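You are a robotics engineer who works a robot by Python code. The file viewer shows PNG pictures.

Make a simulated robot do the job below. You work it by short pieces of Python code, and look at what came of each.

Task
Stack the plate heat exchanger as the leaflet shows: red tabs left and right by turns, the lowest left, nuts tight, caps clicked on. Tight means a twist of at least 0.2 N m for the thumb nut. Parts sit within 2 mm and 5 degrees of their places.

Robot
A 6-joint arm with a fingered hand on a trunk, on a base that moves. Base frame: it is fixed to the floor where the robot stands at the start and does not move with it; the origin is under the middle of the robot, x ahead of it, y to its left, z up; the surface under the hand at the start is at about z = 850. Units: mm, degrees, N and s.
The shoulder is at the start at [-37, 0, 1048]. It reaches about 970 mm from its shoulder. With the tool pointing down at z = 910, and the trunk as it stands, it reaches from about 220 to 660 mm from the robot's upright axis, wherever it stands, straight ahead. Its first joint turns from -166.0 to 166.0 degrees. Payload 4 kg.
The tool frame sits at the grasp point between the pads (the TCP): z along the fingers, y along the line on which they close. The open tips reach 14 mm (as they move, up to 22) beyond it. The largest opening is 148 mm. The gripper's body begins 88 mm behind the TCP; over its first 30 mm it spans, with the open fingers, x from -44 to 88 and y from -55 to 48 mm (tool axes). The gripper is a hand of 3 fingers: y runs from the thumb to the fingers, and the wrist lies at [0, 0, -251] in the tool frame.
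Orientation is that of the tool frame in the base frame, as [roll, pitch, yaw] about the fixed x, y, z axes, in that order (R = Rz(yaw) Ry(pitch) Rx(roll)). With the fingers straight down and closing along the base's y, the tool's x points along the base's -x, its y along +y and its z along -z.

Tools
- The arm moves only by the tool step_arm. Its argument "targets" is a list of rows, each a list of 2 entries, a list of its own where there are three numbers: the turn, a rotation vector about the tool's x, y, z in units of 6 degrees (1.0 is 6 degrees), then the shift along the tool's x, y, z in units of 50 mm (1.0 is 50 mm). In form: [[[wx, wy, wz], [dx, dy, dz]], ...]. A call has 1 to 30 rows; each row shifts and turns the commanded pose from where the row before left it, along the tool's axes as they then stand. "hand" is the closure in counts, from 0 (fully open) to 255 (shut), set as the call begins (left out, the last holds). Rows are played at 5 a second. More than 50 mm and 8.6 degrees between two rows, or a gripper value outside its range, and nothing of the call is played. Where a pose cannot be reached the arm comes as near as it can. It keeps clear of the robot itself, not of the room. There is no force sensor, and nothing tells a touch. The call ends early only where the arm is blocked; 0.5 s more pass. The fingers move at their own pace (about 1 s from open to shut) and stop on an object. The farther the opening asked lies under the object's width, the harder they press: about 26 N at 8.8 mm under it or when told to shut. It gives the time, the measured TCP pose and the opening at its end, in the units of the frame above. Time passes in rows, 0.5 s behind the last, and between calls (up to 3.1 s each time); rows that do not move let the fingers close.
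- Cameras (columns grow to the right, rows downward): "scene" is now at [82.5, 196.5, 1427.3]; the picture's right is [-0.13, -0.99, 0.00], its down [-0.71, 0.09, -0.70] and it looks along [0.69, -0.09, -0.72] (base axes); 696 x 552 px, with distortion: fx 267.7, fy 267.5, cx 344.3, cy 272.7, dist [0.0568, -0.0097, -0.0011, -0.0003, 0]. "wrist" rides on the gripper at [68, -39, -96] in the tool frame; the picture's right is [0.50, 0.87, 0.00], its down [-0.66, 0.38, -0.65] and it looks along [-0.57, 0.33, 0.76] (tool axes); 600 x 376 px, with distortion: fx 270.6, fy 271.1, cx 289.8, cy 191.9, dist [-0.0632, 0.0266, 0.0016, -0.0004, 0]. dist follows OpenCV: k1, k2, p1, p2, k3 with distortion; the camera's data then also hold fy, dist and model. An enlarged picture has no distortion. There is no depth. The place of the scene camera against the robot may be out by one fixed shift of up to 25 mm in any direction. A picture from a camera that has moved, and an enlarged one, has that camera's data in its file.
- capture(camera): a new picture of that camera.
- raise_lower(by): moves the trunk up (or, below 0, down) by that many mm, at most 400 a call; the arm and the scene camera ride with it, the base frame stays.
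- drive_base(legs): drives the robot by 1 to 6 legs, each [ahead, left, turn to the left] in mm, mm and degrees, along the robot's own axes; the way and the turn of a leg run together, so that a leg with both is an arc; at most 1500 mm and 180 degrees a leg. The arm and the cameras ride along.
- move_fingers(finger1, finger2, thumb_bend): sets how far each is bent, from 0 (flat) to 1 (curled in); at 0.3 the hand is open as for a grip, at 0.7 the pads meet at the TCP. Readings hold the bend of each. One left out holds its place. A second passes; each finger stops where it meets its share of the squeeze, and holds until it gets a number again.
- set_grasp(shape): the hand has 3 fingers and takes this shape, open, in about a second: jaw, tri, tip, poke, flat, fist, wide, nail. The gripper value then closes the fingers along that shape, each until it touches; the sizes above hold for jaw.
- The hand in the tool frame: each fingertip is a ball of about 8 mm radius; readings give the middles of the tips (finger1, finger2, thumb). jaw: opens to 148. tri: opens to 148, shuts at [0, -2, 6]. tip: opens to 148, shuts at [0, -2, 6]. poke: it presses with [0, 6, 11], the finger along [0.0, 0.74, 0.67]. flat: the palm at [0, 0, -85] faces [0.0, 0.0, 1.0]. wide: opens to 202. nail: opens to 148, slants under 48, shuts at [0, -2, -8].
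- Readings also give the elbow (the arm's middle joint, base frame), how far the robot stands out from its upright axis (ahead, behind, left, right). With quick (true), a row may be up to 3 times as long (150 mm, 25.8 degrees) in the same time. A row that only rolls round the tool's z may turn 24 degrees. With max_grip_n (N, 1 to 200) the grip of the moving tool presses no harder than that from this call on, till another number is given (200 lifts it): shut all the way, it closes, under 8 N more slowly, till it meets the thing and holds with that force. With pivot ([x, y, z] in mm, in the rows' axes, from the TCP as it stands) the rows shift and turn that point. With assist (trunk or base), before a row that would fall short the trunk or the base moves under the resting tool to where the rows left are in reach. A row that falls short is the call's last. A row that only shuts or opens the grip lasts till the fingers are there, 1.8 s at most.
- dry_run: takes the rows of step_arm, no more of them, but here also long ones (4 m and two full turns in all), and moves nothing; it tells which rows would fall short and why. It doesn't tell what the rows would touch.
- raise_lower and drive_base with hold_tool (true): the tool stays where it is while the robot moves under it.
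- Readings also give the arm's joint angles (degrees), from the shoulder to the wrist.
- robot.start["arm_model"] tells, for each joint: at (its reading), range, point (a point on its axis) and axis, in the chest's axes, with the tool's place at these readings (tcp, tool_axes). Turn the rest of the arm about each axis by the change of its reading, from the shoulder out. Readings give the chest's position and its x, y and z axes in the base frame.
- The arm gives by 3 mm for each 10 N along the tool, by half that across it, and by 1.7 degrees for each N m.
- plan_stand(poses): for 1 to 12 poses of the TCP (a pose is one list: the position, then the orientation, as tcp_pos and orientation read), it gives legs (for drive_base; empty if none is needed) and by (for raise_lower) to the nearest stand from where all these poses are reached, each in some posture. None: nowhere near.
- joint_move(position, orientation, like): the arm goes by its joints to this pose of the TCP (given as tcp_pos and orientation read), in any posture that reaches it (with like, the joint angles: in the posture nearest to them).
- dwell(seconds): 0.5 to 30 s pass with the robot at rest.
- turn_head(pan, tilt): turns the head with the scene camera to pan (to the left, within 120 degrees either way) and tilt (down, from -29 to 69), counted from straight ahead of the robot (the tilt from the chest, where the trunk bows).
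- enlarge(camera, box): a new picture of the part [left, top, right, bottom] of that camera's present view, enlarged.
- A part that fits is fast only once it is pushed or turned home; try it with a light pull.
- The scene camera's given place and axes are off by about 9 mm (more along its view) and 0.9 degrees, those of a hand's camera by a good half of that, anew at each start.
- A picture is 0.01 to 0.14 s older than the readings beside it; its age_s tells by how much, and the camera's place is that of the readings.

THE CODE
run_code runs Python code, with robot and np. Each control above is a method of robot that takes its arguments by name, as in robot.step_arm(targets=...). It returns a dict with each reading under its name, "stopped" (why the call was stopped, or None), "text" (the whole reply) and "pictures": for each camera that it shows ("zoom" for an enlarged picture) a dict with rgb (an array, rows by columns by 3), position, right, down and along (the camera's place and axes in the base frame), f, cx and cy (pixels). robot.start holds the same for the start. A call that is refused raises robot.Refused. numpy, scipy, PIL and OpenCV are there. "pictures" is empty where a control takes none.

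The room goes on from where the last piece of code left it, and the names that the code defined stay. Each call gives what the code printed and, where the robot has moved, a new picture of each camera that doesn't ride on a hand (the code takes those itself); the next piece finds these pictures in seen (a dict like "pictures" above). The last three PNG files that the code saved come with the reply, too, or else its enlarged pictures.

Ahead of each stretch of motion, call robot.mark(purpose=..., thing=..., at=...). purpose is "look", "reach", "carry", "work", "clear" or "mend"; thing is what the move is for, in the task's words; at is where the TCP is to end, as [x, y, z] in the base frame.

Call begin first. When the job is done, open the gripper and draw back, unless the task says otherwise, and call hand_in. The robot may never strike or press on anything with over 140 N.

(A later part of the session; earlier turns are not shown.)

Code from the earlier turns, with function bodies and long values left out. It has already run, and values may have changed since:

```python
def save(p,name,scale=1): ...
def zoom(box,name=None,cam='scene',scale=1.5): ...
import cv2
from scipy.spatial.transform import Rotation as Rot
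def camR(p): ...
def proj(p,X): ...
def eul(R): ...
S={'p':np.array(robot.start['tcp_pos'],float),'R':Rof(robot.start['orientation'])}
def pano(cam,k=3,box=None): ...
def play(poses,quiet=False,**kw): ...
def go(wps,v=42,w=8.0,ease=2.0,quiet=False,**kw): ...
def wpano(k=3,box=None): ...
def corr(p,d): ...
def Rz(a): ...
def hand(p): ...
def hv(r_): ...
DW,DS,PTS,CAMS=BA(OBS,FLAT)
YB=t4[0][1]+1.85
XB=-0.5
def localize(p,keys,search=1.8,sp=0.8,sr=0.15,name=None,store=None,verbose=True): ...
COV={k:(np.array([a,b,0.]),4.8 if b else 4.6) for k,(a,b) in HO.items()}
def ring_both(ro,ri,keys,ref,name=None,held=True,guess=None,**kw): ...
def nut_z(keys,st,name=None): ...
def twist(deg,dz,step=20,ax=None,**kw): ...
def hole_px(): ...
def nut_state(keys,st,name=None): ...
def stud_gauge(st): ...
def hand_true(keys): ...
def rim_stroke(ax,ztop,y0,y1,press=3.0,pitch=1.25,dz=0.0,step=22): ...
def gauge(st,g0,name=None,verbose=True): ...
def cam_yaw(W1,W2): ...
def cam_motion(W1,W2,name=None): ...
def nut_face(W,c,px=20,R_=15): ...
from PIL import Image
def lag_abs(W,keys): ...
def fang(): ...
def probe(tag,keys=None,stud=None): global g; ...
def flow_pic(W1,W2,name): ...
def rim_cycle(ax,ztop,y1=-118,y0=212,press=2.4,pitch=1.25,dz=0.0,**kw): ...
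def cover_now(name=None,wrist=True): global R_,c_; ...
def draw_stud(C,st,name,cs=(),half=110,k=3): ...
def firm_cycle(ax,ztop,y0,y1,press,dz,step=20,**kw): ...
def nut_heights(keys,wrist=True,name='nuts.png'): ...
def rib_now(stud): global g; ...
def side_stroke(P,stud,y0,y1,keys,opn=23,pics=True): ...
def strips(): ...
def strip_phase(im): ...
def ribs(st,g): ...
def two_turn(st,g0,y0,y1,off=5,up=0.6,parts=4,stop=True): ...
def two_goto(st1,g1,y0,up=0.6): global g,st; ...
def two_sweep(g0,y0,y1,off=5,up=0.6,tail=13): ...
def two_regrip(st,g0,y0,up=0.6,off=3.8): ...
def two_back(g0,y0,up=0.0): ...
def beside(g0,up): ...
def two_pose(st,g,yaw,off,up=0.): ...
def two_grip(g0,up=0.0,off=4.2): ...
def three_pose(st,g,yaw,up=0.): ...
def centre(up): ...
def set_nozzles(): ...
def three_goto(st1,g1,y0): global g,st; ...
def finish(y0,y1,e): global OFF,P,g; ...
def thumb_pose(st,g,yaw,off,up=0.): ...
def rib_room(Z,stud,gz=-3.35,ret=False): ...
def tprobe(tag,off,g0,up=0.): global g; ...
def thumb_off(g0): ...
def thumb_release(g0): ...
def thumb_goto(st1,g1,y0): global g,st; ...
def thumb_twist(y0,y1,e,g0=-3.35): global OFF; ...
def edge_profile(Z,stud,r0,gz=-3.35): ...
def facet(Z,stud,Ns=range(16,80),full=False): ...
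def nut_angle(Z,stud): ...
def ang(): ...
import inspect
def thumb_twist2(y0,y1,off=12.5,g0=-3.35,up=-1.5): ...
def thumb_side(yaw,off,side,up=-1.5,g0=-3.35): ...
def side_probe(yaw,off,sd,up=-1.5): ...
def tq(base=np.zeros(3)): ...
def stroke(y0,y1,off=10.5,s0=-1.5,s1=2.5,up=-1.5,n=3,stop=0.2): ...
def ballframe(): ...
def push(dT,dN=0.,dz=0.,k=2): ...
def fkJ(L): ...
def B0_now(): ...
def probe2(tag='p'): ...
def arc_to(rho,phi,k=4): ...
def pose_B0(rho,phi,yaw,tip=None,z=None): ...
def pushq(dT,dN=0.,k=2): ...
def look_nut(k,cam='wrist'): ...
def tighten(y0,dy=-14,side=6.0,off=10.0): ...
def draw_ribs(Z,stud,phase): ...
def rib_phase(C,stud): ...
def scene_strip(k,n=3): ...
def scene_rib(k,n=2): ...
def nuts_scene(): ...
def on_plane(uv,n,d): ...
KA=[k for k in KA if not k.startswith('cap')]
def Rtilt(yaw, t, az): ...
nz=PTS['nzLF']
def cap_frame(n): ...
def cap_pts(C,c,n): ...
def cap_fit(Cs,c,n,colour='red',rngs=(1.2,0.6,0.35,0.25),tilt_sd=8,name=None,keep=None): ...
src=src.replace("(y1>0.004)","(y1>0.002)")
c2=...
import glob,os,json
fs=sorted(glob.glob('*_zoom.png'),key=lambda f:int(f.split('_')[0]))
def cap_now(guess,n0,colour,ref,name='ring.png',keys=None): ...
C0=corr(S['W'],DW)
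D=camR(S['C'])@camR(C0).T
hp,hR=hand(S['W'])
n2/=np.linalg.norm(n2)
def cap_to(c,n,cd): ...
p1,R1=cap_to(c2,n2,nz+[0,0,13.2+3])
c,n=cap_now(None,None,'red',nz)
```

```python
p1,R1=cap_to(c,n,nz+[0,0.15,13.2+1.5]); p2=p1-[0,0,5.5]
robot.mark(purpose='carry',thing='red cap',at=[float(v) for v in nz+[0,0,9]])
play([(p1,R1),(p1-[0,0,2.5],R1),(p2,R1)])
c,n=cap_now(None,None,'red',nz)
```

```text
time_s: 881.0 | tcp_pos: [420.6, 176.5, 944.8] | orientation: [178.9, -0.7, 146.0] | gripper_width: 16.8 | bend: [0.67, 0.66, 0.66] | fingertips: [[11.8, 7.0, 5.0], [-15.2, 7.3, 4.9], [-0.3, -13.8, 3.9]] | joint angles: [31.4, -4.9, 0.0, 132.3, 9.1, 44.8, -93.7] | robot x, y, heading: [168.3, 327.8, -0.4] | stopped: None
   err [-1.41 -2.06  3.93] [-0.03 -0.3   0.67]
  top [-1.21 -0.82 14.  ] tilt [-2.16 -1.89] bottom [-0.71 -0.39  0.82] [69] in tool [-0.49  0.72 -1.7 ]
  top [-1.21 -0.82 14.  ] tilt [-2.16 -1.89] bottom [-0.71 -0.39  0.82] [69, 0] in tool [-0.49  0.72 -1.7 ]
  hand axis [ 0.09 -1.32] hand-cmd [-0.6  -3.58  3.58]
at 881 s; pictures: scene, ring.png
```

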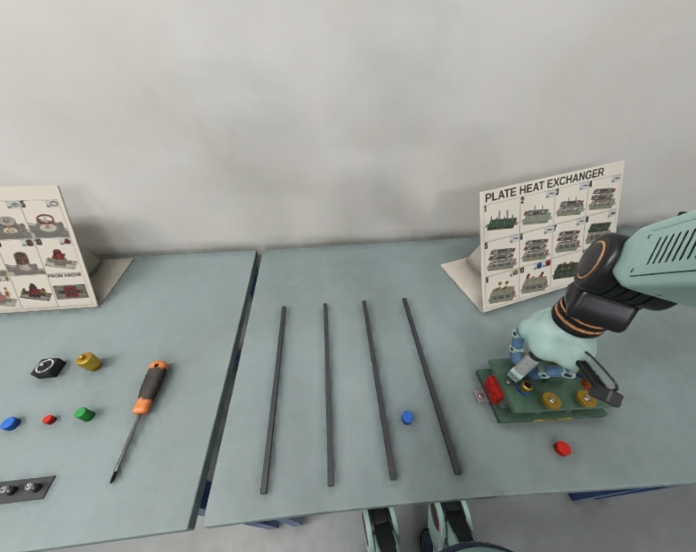

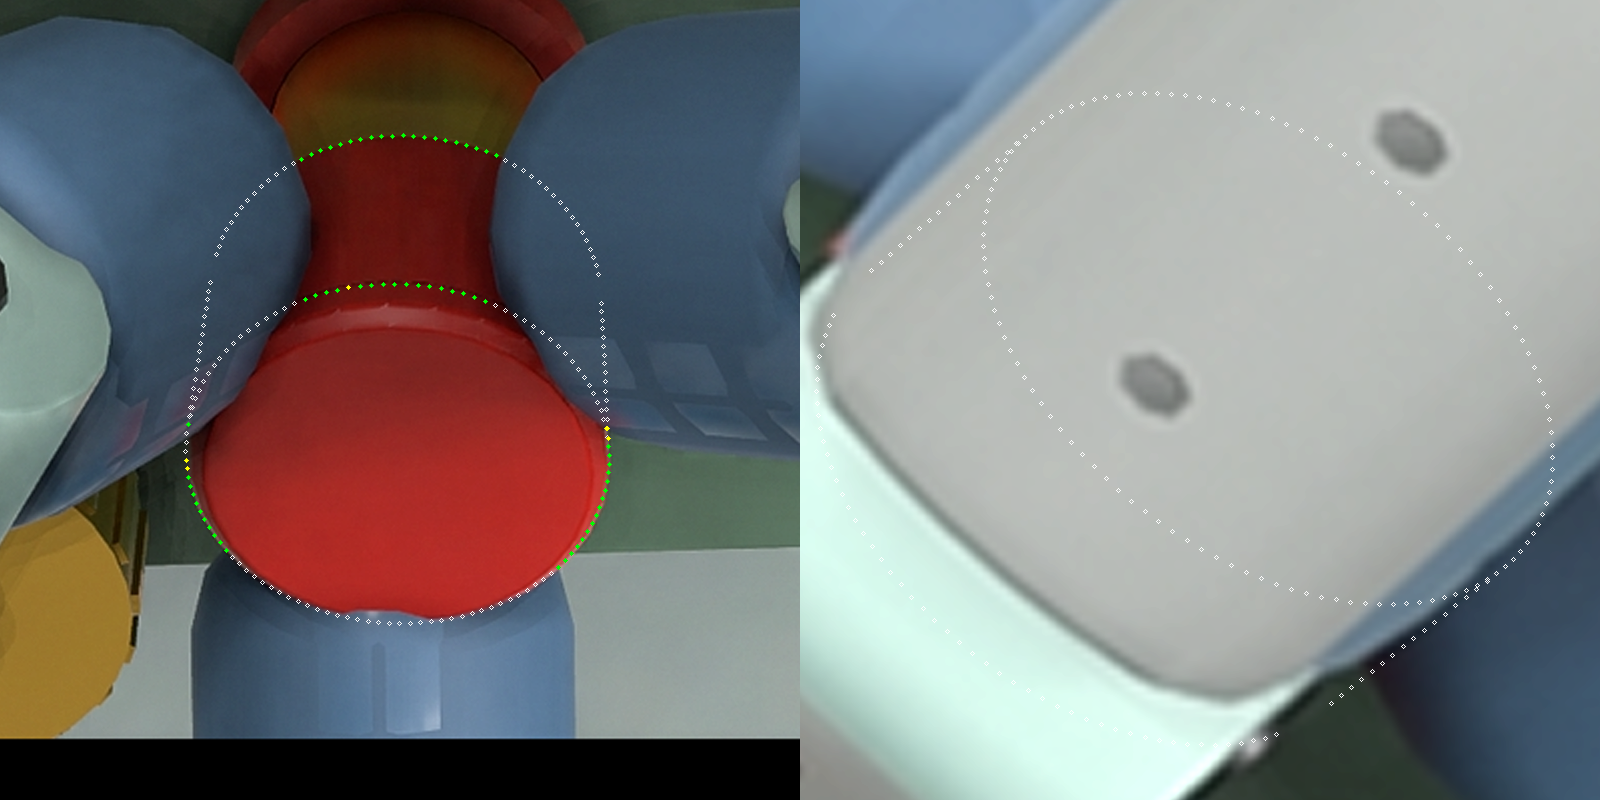

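```python
for g0,n0 in (([0,-0.5,13.2],[0.02,-0.02,1]),([0.3,-0.5,13.0],[0.04,-0.03,1]),([-0.4,-0.6,13.6],[0.04,-0.03,1])):
    c,n,i=cap_fit([S['Cz']],nz+g0,np.array(n0)/np.linalg.norm(n0),'red',name='ring.png',rngs=(0.5,0.4,0.3,0.25,0.25)); print(c-nz,np.degrees(n[:2]),'bottom',c-13.2*n-nz,i['n'])
def draw_nz(C,nz,extra=(),name='nz.png',k=2):
    im=np.clip(cv2.resize(C['rgb'],None,fx=k,fy=k,interpolation=cv2.INTER_CUBIC)*1.4,0,255).astype(np.uint8); a=np.radians(np.arange(0,360,4))
    for cc,r,col in [(nz+[0,0,-17.3],8,(0,255,255)),(nz+[0,0,-17.3],11,(0,255,255)),(nz,8,(255,255,0))]+list(extra):
        for u in proj(C,cc+r*np.c_[np.cos(a),np.sin(a),0*a]): cv2.circle(im,tuple(np.round((u+.5)*k-.5).astype(int)),1,col,-1)
    Image.fromarray(im).save(name)
p0=robot.capture(camera='wrist')['pictures']['wrist']; uv=proj(corr(p0,DW),nz+[0,0,0]); Zb=zoom([uv[0]-70,uv[1]-44,uv[0]+70,uv[1]+44],cam='wrist'); Cb=dict(Zb,**{k:S['C'][k] for k in('position','right','down','along')}); draw_nz(Cb,nz); print(COV['nLF'])
```

```text
[-0.27 -0.87 13.54] [ 3.1  -2.08] bottom [-0.99 -0.39  0.37] [79]
[-0.24 -0.87 13.5 ] [ 3.12 -1.98] bottom [-0.96 -0.41  0.33] [80]
[-0.27 -0.87 13.54] [ 3.1  -2.09] bottom [-0.99 -0.39  0.37] [79]
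(array([ 59.9 , -13.  ,  20.43]), 5.85)
at 881 s; pictures: ring.png, nz.png
```

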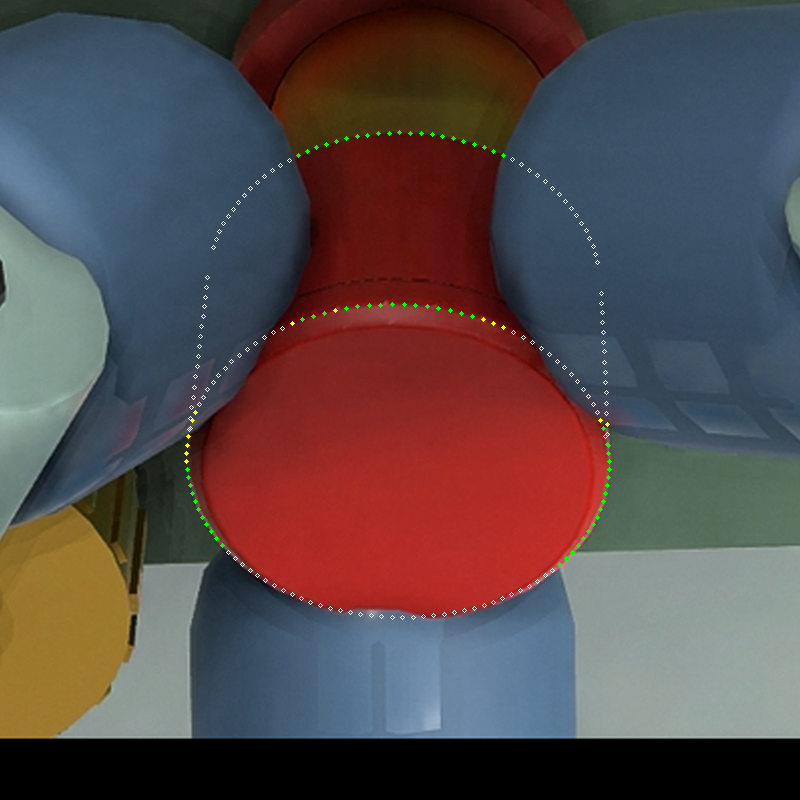

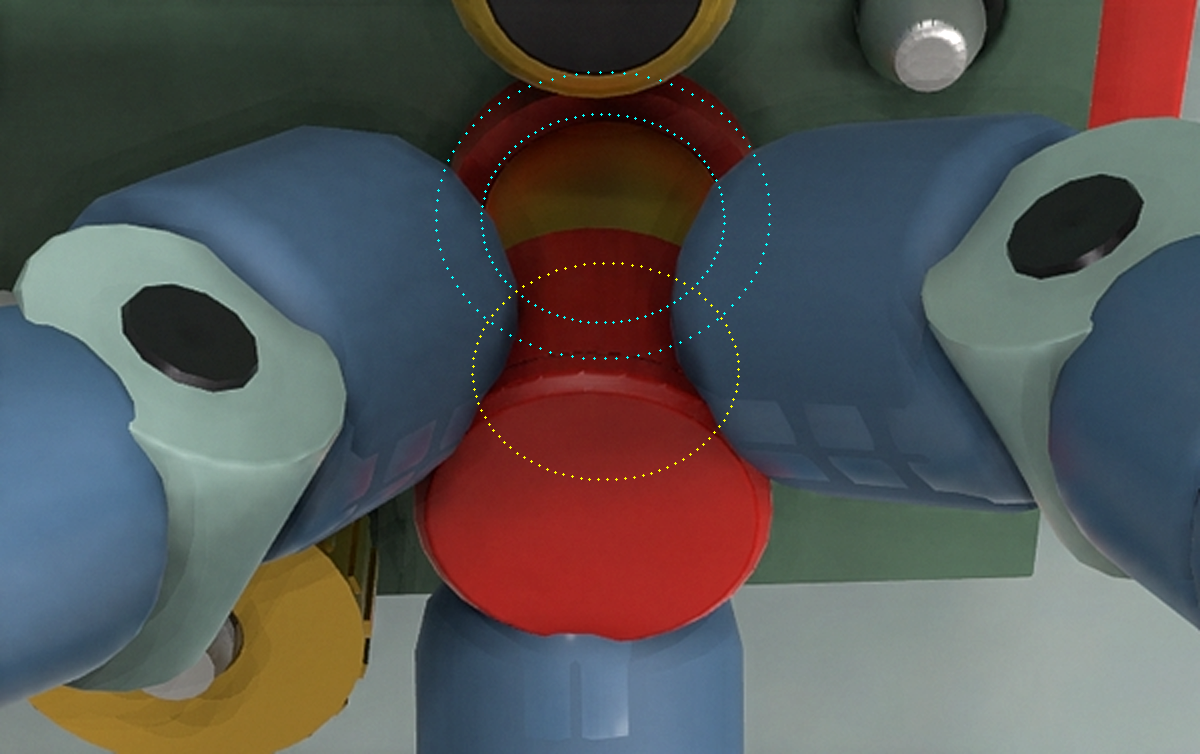

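```python
S['ct'],S['cn']=S['hR'].T@(c-S['hp']),S['hR'].T@n; print(S['ct'])
robot.mark(purpose='work',thing='red cap',at=[float(v) for v in nz+[0,0,13]])
play([(S['p']+[0,0.4,2.6],S['R'])])
c,n=cap_now(None,None,'red',nz)
```

```text
[-1.3   1.2  -1.24]
time_s: 881.4 | tcp_pos: [421.7, 176.1, 945.1] | orientation: [178.9, -0.8, 145.9] | gripper_width: 16.8 | bend: [0.67, 0.66, 0.66] | fingertips: [[11.8, 7.0, 5.0], [-15.2, 7.3, 4.9], [-0.3, -13.8, 3.9]] | joint angles: [31.3, -5.1, 0.0, 132.4, 9.1, 45.0, -93.5] | robot x, y, heading: [168.4, 327.8, -0.4] | stopped: None
   err [-0.31 -2.86  1.63] [-0.03 -0.2   0.77]
  top [-0.2  -0.64 13.32] tilt [ 3.25 -1.58] bottom [-0.95 -0.27  0.14] [78] in tool [-1.37  1.28 -1.07]
  top [-0.2  -0.64 13.32] tilt [ 3.25 -1.58] bottom [-0.95 -0.27  0.14] [78, 0] in tool [-1.37  1.28 -1.07]
  hand axis [ 0.09 -1.28] hand-cmd [-0.63 -3.77  0.94]
at 881 s; pictures: scene, ring.png
```

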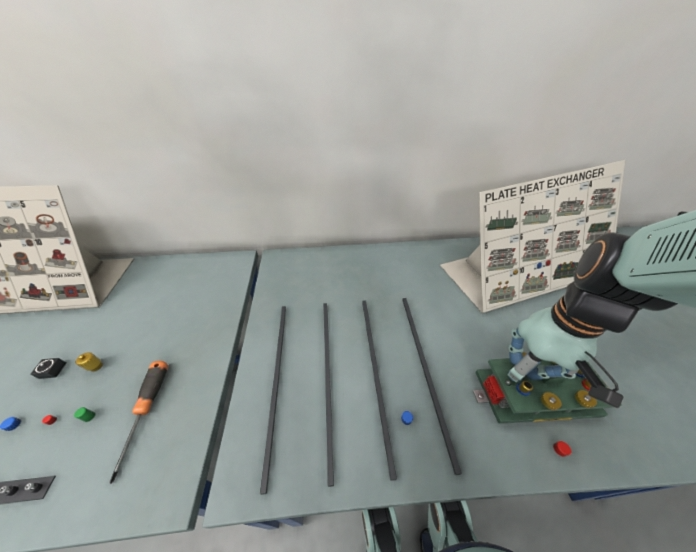

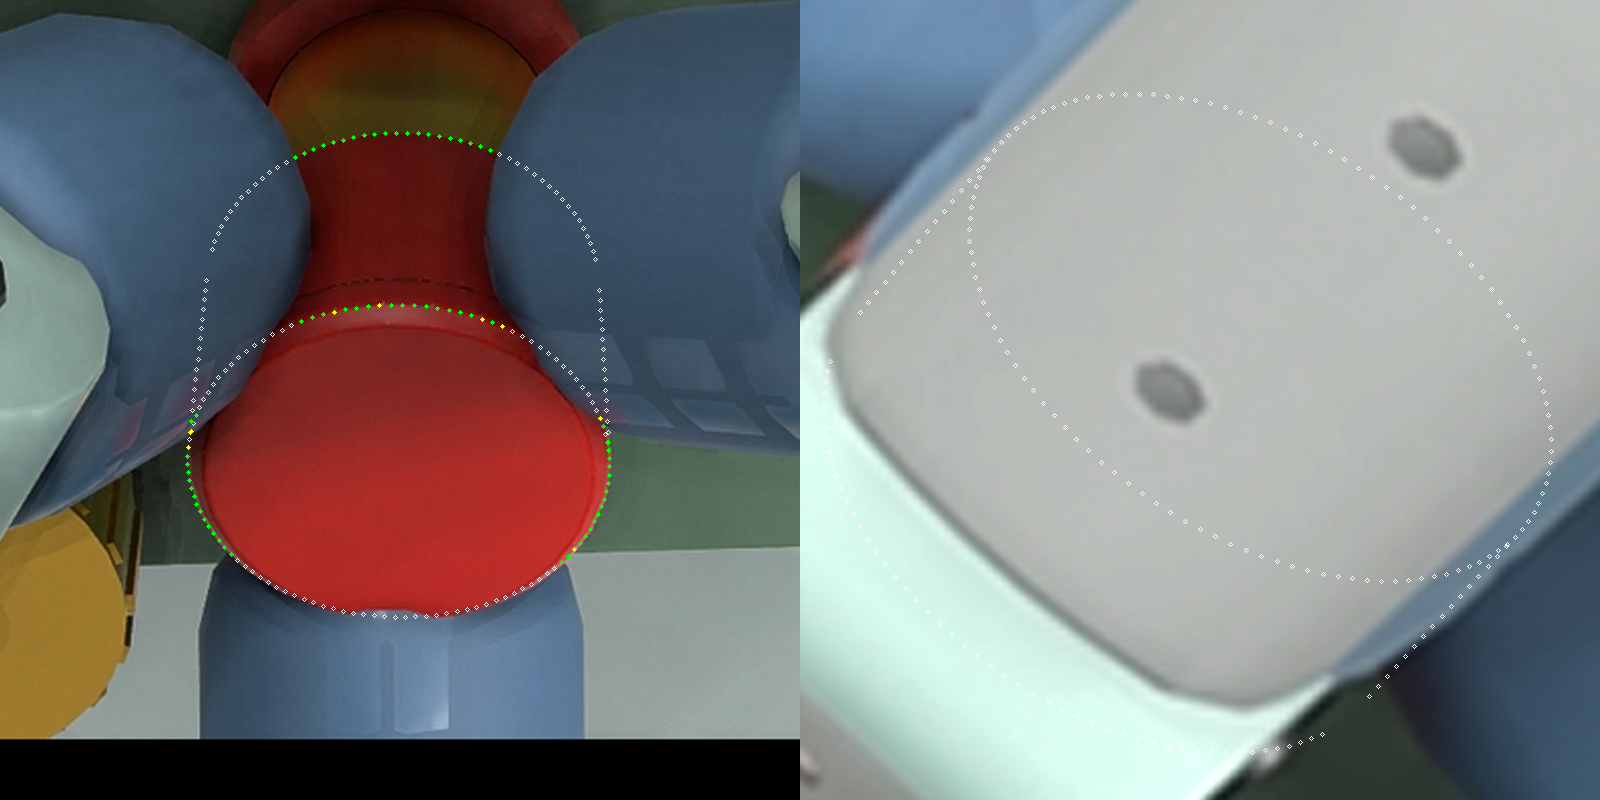

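```python
b=c-13.2*n
p1,R1=cap_to(c,n,b+[0.5,0.4,13.2+0.3]); p0,R0=S['p'].copy(),S['R'].copy()
play([((p0+p1)/2,R0@Rot.from_rotvec(Rot.from_matrix(R0.T@R1).as_rotvec()/2).as_matrix()),(p1,R1),(p1-[0,0,1.5],R1)])
c,n=cap_now(None,None,'red',nz)
```

```text
time_s: 882.4 | tcp_pos: [420.0, 176.6, 942.9] | orientation: [178.3, 2.5, 145.9] | gripper_width: 16.8 | bend: [0.67, 0.66, 0.66] | fingertips: [[11.8, 7.0, 5.0], [-13.6, 7.2, 5.0], [-0.3, -13.8, 3.9]] | joint angles: [31.7, -6.9, 0.0, 135.0, 10.7, 41.0, -95.2] | robot x, y, heading: [168.3, 327.8, -0.4] | stopped: None
   err [-1.83 -3.1   0.7 ] [-0.12  0.08  0.77]
  top [-1.41  0.45 11.87] tilt [-0.05  0.12] bottom [-1.4   0.42 -1.33] [75] in tool [-1.08  1.2  -0.86]
  top [-1.41  0.45 11.87] tilt [-0.05  0.12] bottom [-1.4   0.42 -1.33] [75, 0] in tool [-1.08  1.2  -0.86]
  hand axis [-2.96 -0.04] hand-cmd [-1.32 -3.55  0.89]
at 882 s; pictures: scene, ring.png
```

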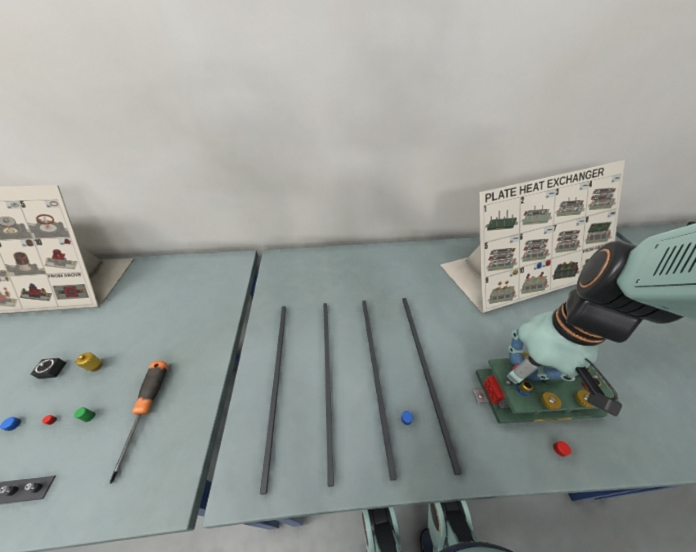

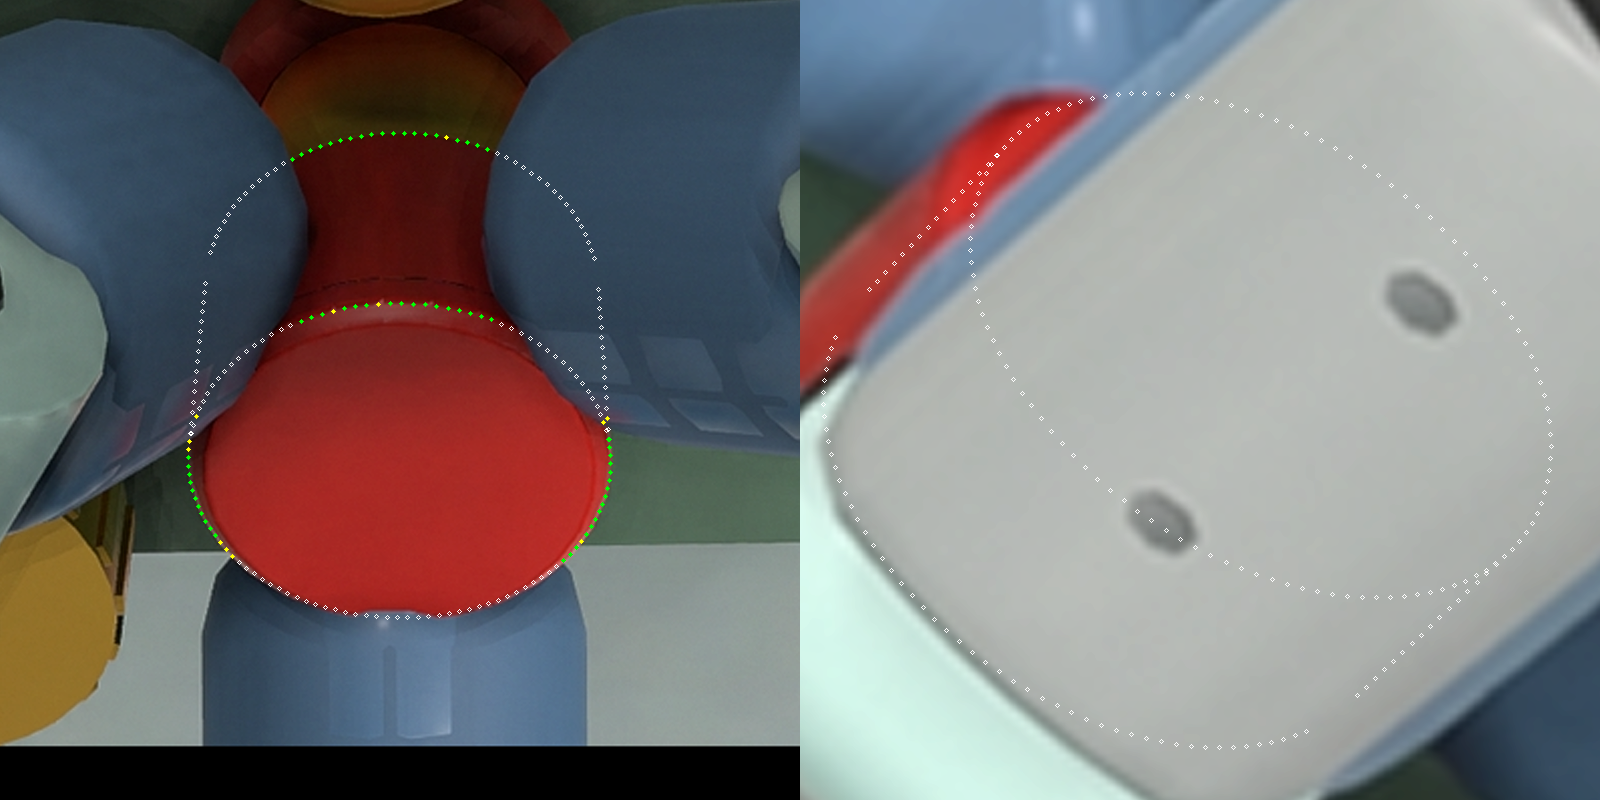

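```python
CR,CH=10.2,13.45
src=inspect.getsource(cap_pts).replace('circ(10,0,','circ(CR,0,').replace('circ(10,-13.2,','circ(CR,-CH,').replace('10/rho','CR/rho').replace('c+10*d','c+CR*d'); exec(src)
src=inspect.getsource(cap_now).replace('13.2','CH'); exec(src)
g=c+(c-S['C']['position'])*0.02; c,n,i=cap_fit([S['Cz']],g,n,'red',rngs=(0.5,0.35,0.25)); print(c-nz,np.degrees(n[:2])); S['ct'],S['cn']=S['hR'].T@(c-S['hp']),S['hR'].T@n
robot.mark(purpose='work',thing='red cap',at=[float(v) for v in nz+[0,0,0]])
p0=S['p'].copy(); play([(p0+[-0.3,0,-2.5],S['R']),(p0+[-0.3,0,-5],S['R']),(p0+[-0.3,0,-7.5],S['R'])])
c,n=cap_now(None,None,'red',nz)
```

```text
[0.29 0.28 9.98] [-0.03  0.13]
time_s: 883.4 | tcp_pos: [419.1, 177.4, 941.0] | orientation: [178.4, 2.7, 145.8] | gripper_width: 17.4 | bend: [0.7, 0.68, 0.66] | fingertips: [[10.1, 4.0, 2.8], [-11.2, 6.5, 3.9], [-0.4, -11.0, 3.4]] | joint angles: [31.5, -6.8, 0.0, 135.5, 10.6, 40.1, -95.1] | robot x, y, heading: [168.3, 327.8, -0.4] | stopped: None
   err [-2.43 -2.3   6.3 ] [-0.01 -0.13  0.86]
  top [-3.44  0.97  9.61] tilt [-0.68  1.74] bottom [-3.28  0.57 -3.83] [31] in tool [-0.39  0.85 -1.56]
  top [-1.4   1.16  7.34] tilt [-2.53  2.63] bottom [-0.81  0.54 -6.08] [29, 6] in tool [-1.87  2.08  0.82]
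  hand axis [-3.15  0.12] hand-cmd [-2.24 -3.13  5.47]
at 883 s; pictures: scene, ring.png
```

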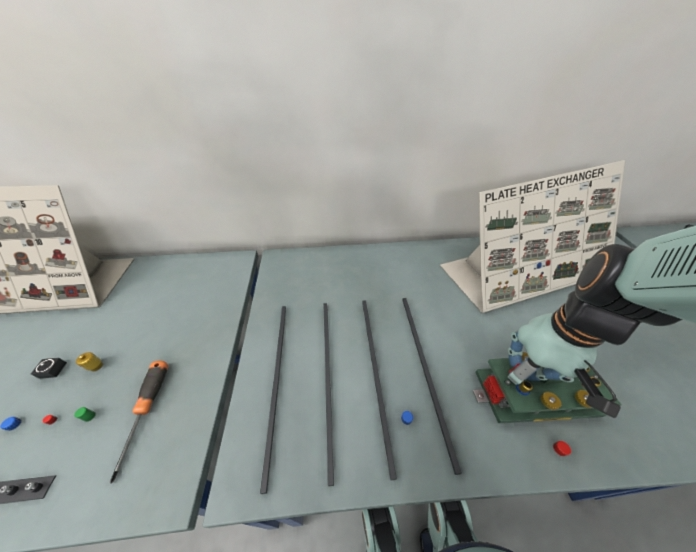

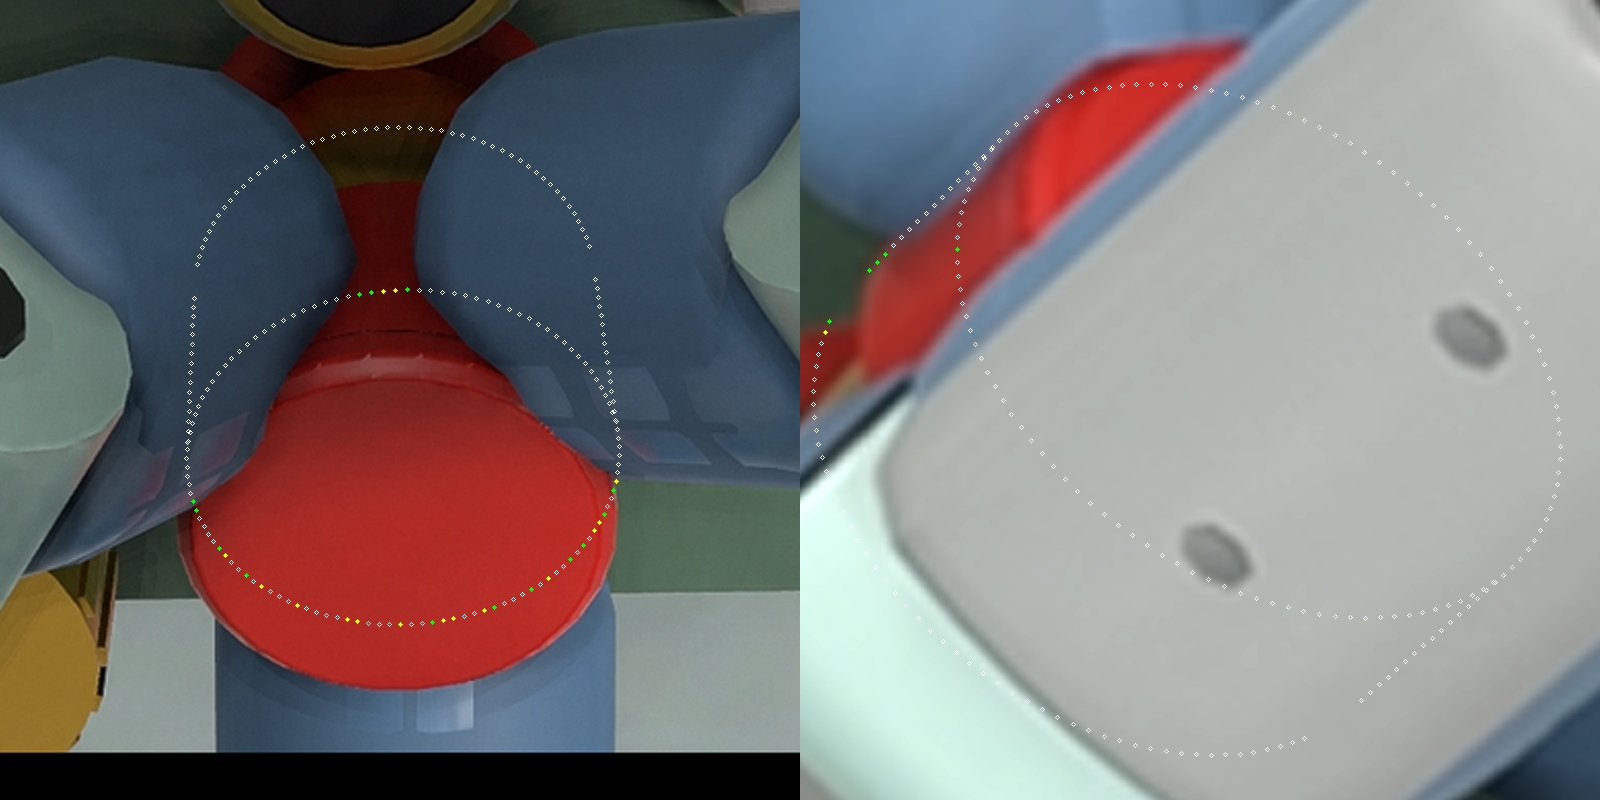

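```python
best=None
for z in np.arange(6,12.1,0.75):
    c,n,i=cap_fit([S['Cz']],nz+[0.2,0.2,z],np.array([0,0,1.]),'red',rngs=(0.5,0.35,0.25)); print(z,c-nz,np.degrees(n[:2]),i['n'])
    if best is None or i['n'][0]>best[2]: best=(c,n,i['n'][0])
c,n,i=cap_fit([S['Cz'],S['CS']],best[0],best[1],'red',rngs=(0.5,0.35,0.25),name='ring.png'); print(c-nz,np.degrees(n[:2]),i['n'],S['hR'].T@(c-S['hp']))
save(S['W'],'w_now.png',0.6); save(S['CS'],'sc.png',1)
```

```text
6.0 [-1.08  0.1   7.15] [-1.1 -0.6] [28]
6.75 [0.14 0.76 6.39] [0.2  3.82] [32]
7.5 [0.18 0.76 7.8 ] [0.78 1.52] [33]
8.25 [-1.84  0.75 10.22] [1.15 2.27] [40]
9.0 [0.59 0.44 9.25] [-0.42  2.89] [47]
9.75 [-1.04  0.85 11.36] [-1.44  0.99] [51]
10.5 [-0.35  0.79 11.2 ] [4.34 0.69] [60]
11.25 [ 0.59  0.73 10.66] [1.24 0.45] [53]
12.0 [-7.34  0.46 20.79] [-3.28  9.31] [34]
[-0.24  0.78 11.11] [4.15 0.54] [58, 7] [-3.22  2.53 -2.89]
at 883 s; pictures: ring.png, w_now.png, sc.png
```

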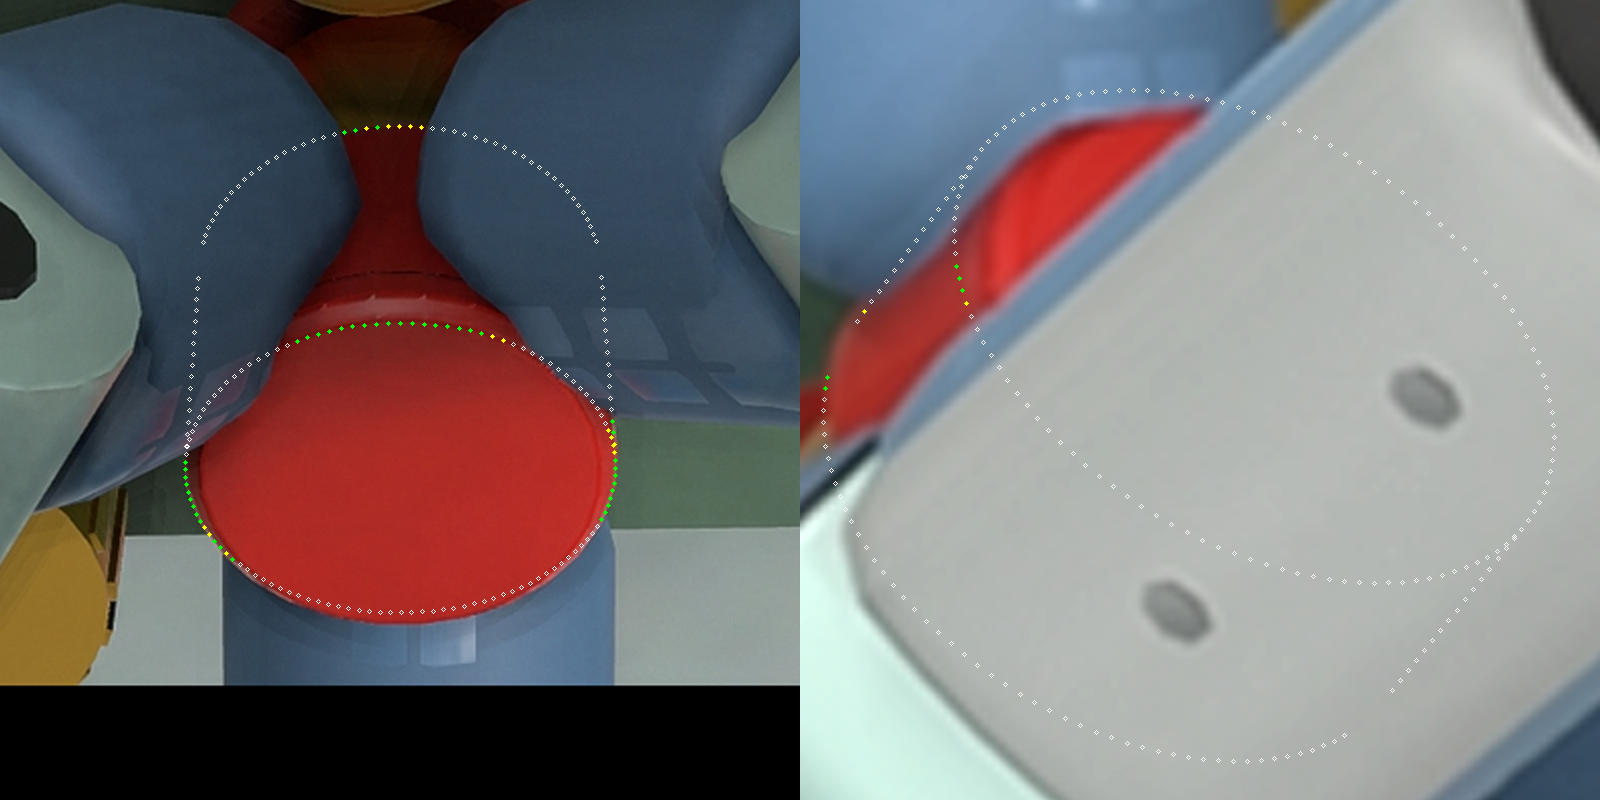

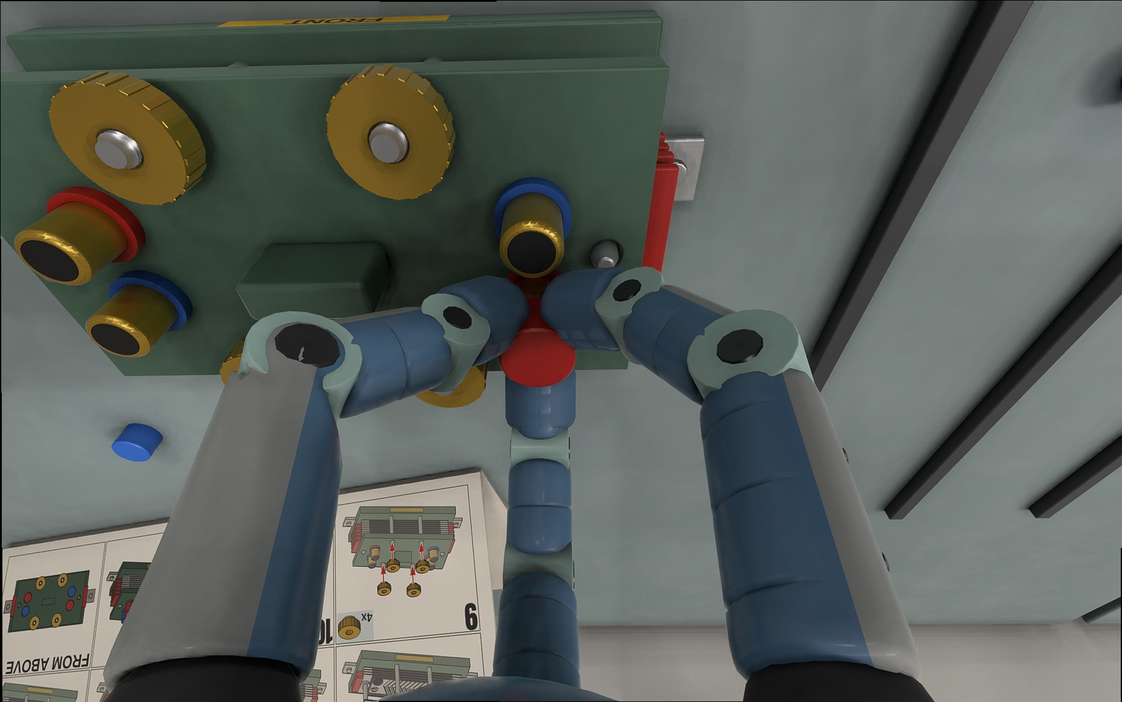

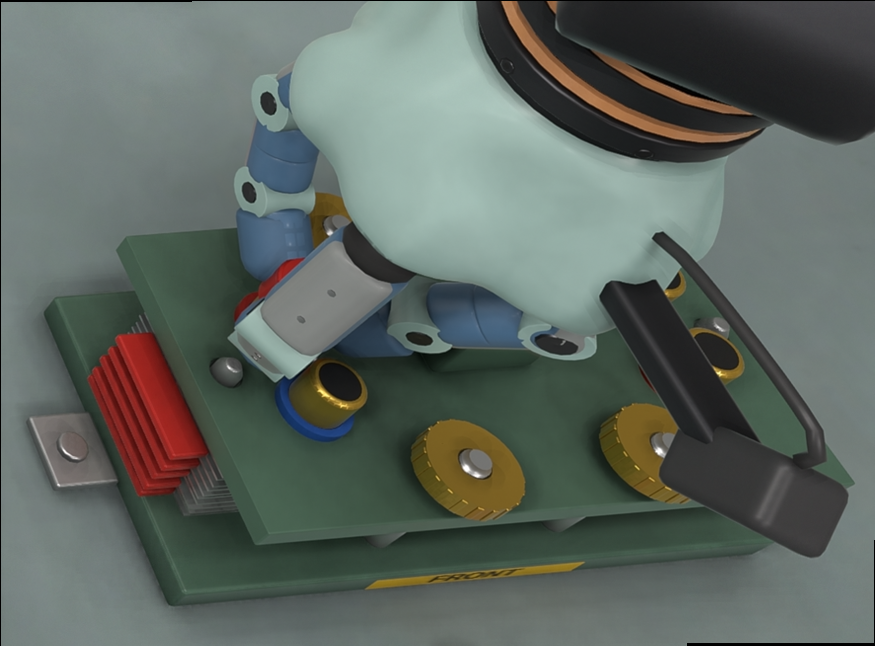

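```python
HC=np.array([-0.6,-3.3,0.3])   # true hand minus command here, unloaded
Rv=Rot.align_vectors([[0,0,1.]],[-S['hR'][:,2]])[0].as_matrix()@S['R']; print(eul(Rv))
p0=S['p'].copy(); top=nz+[0,0,10.7]; pa=top+[0,0,19]-Rv@[XB,YB,0]-HC
robot.mark(purpose='work',thing='red cap',at=[float(v) for v in nz+[0,0,18]])
play([(p0+[0,0,4.5],S['R'])],quiet=True)
play([(p0+[0,0,5],S['R'])],quiet=True,hand=hv(22),max_grip_n=200)
go([(pa,Rv,10)],ease=1.0)
c,n=cap_now(nz+[0.2,0.2,10],np.array([0,0,1.]),'red',nz)
```

```text
[-179.92   -0.11  146.7 ]
time_s: 886.2 | tcp_pos: [423.0, 177.3, 961.6] | orientation: [179.8, 0.0, 145.9] | gripper_width: 27.4 | bend: [0.63, 0.63, 0.62] | fingertips: [[18.4, 11.1, 5.7], [-18.6, 11.1, 5.8], [0.8, -22.1, 6.2]] | joint angles: [30.5, -7.3, 0.0, 131.4, 7.3, 47.2, -91.1] | robot x, y, heading: [168.4, 327.8, -0.4] | stopped: None
   err [-0.44 -2.09  0.04] [-0.29 -0.11  0.8 ]
  top [ 1.95 -0.28  5.25] tilt [5.83 0.31] bottom [ 0.58 -0.35 -8.13] [64] in tool [-2.65  0.55 23.87]
  top [ 0.99 -0.11  8.17] tilt [ 5.4  -0.16] bottom [-0.28 -0.08 -5.22] [53, 17] in tool [-1.77  0.16 20.95]
  hand axis [-0.12 -0.08] hand-cmd [-0.6  -2.58 -0.28]
at 886 s; pictures: scene, ring.png
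```

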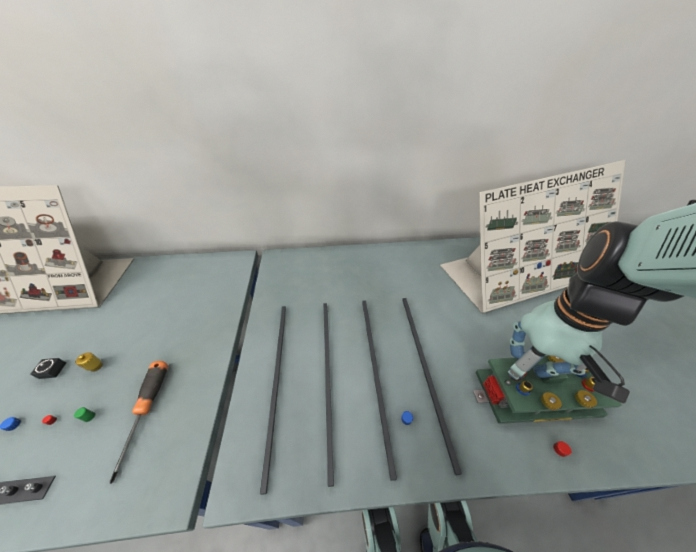

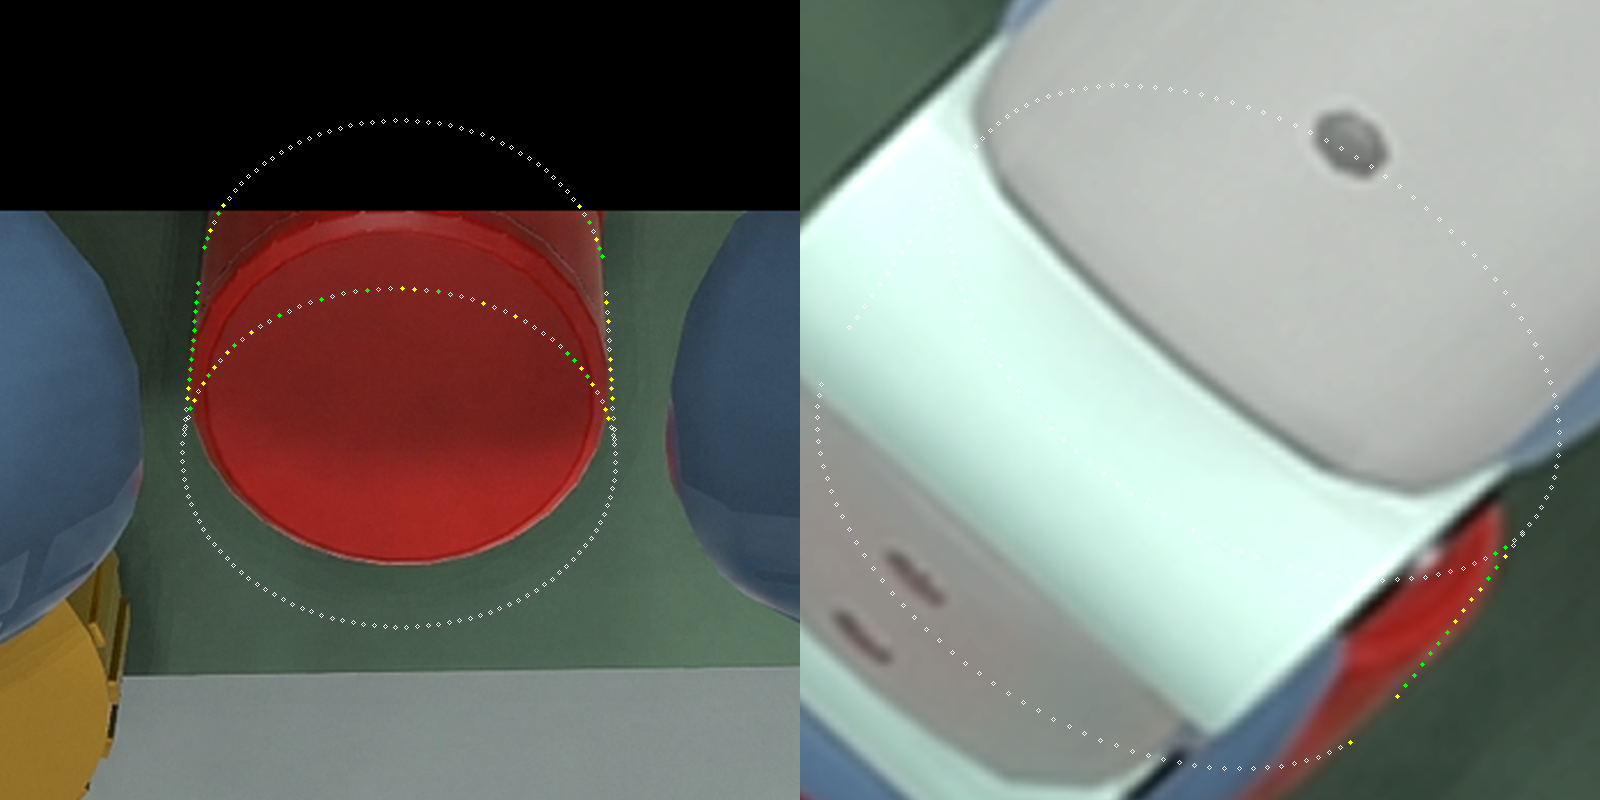

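```python
def cap_on(key,colour,zs=np.arange(0,11,1.0),name='ring.png',scene=False):
    nz=PTS[key]; p0=robot.capture(camera='wrist')['pictures']['wrist']; uv=proj(corr(p0,DW),nz+[0,0,-1]); w,h=130,376*130/600
    Z=zoom([uv[0]-w/2,uv[1]-h/2,uv[0]+w/2,uv[1]+h/2],cam='wrist'); W=wpano(3); C0=corr(W,DW); C=localize(C0,KA,search=3.5,sp=1.5,sr=0.2,verbose=False); S['W']=W; S['C']=C
    S['Cz']=Cz=dict(Z,position=C['position'],right=C['right'],down=C['down'],along=C['along']); D=camR(C)@camR(C0).T; hp,hR=hand(W); S['hp'],S['hR']=C['position']+D@(hp-C0['position']),D@hR
    best=None
    for z in zs:
        c,n,i=cap_fit([Cz],nz+[0,0,z],np.array([0,0,1.]),colour,rngs=(0.5,0.35,0.25),tilt_sd=1.0); sc=i['n'][0]-8*np.linalg.norm((c-nz)[:2])-4*np.degrees(np.linalg.norm(n[:2]))
        if best is None or sc>best[2]: best=(c,n,sc)
    c,n,i=cap_fit([Cz],best[0],best[1],colour,rngs=(0.35,0.25),name=name); r=c-C['position']; k=((nz-C['position'])[:2]@r[:2])/(r[:2]@r[:2]); zz=(C['position']+k*r)[2]-nz[2]
    print('  cap',c-nz,'tilt',np.degrees(n[:2]),i['n'],'height if centred %.2f'%zz,'hand',S['hp']+S['hR']@[XB,YB,0]-nz,'hand-cmd',S['hp']-S['p']); return zz
KA=[k for k in KA if k!='nzLF']
z=cap_on('nzLF','red'); nuts_scene()
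```

```text
cap [ 1.1  -0.26  1.88] tilt [1.2  0.13] [154] height if centred 3.64 hand [-0.01  0.71 29.12] hand-cmd [-0.6  -2.59 -0.28]
  stFL back by 3.3 (amp 0.001 clear 0.00 inl 6)
  stFR back by 0.0 (amp 0.087 clear 0.61 inl 33)
  stNL back by 0.6 (amp 0.082 clear 1.00 inl 87)
  stNR back by 0.9 (amp 0.079 clear 1.00 inl 103)
at 886 s; pictures: ring.png
```

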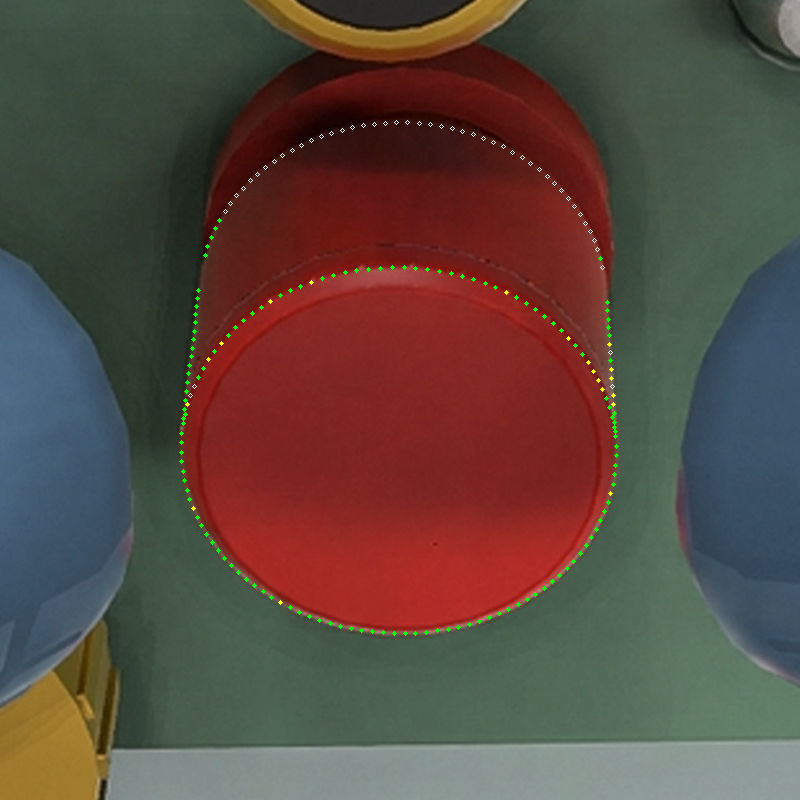

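```python
def press_path(nz,z_list):
    base=S['p']+(nz-(S['hp']+S['hR']@[XB,YB,0])); return [(base+[0,0,z],S['R']) for z in z_list]
ps=press_path(nz,[28,26.5,24,21,17.5,14,11,9,9]); PB=ps[0][0]-[0,0,28]
robot.mark(purpose='work',thing='red cap',at=[float(v) for v in nz+[0,0,17]])
play(ps[:2],hand=255,quiet=True); print(S['tips'])
play(ps[2:])
W=wpano(3); C0=corr(W,DW); C=localize(C0,KA,search=3.5,sp=1.5,sr=0.2,verbose=False); D=camR(C)@camR(C0).T; hp,hR=hand(W); hp=C['position']+D@(hp-C0['position']); print('hand',hp+D@hR@[XB,YB,0]-nz,'hand-cmd',hp-S['p'])
Z=zoom([220,130,360,218],cam='wrist'); save(Z,'z.png',2)
```

```text
[[  9.3   6.6   6.1]
 [ -9.9   6.2   6.7]
 [  0.2 -13.3   6.2]]
time_s: 888.6 | tcp_pos: [422.9, 177.2, 949.8] | orientation: [179.9, 0.2, 145.9] | gripper_width: 0.1 | bend: [0.71, 0.71, 0.7] | fingertips: [[3.9, 3.5, 5.4], [-5.0, 3.0, 5.9], [0.5, -6.1, 5.8]] | joint angles: [30.4, -5.9, 0.0, 132.3, 7.6, 44.7, -91.5] | robot x, y, heading: [168.3, 327.8, -0.4] | stopped: None
   err [-0.54 -1.49  8.36] [-0.18 -0.31  0.8 ]
hand [-0.2  -0.1  17.21] hand-cmd [-0.8  -2.69  7.93]
at 889 s; pictures: scene, z.png
```

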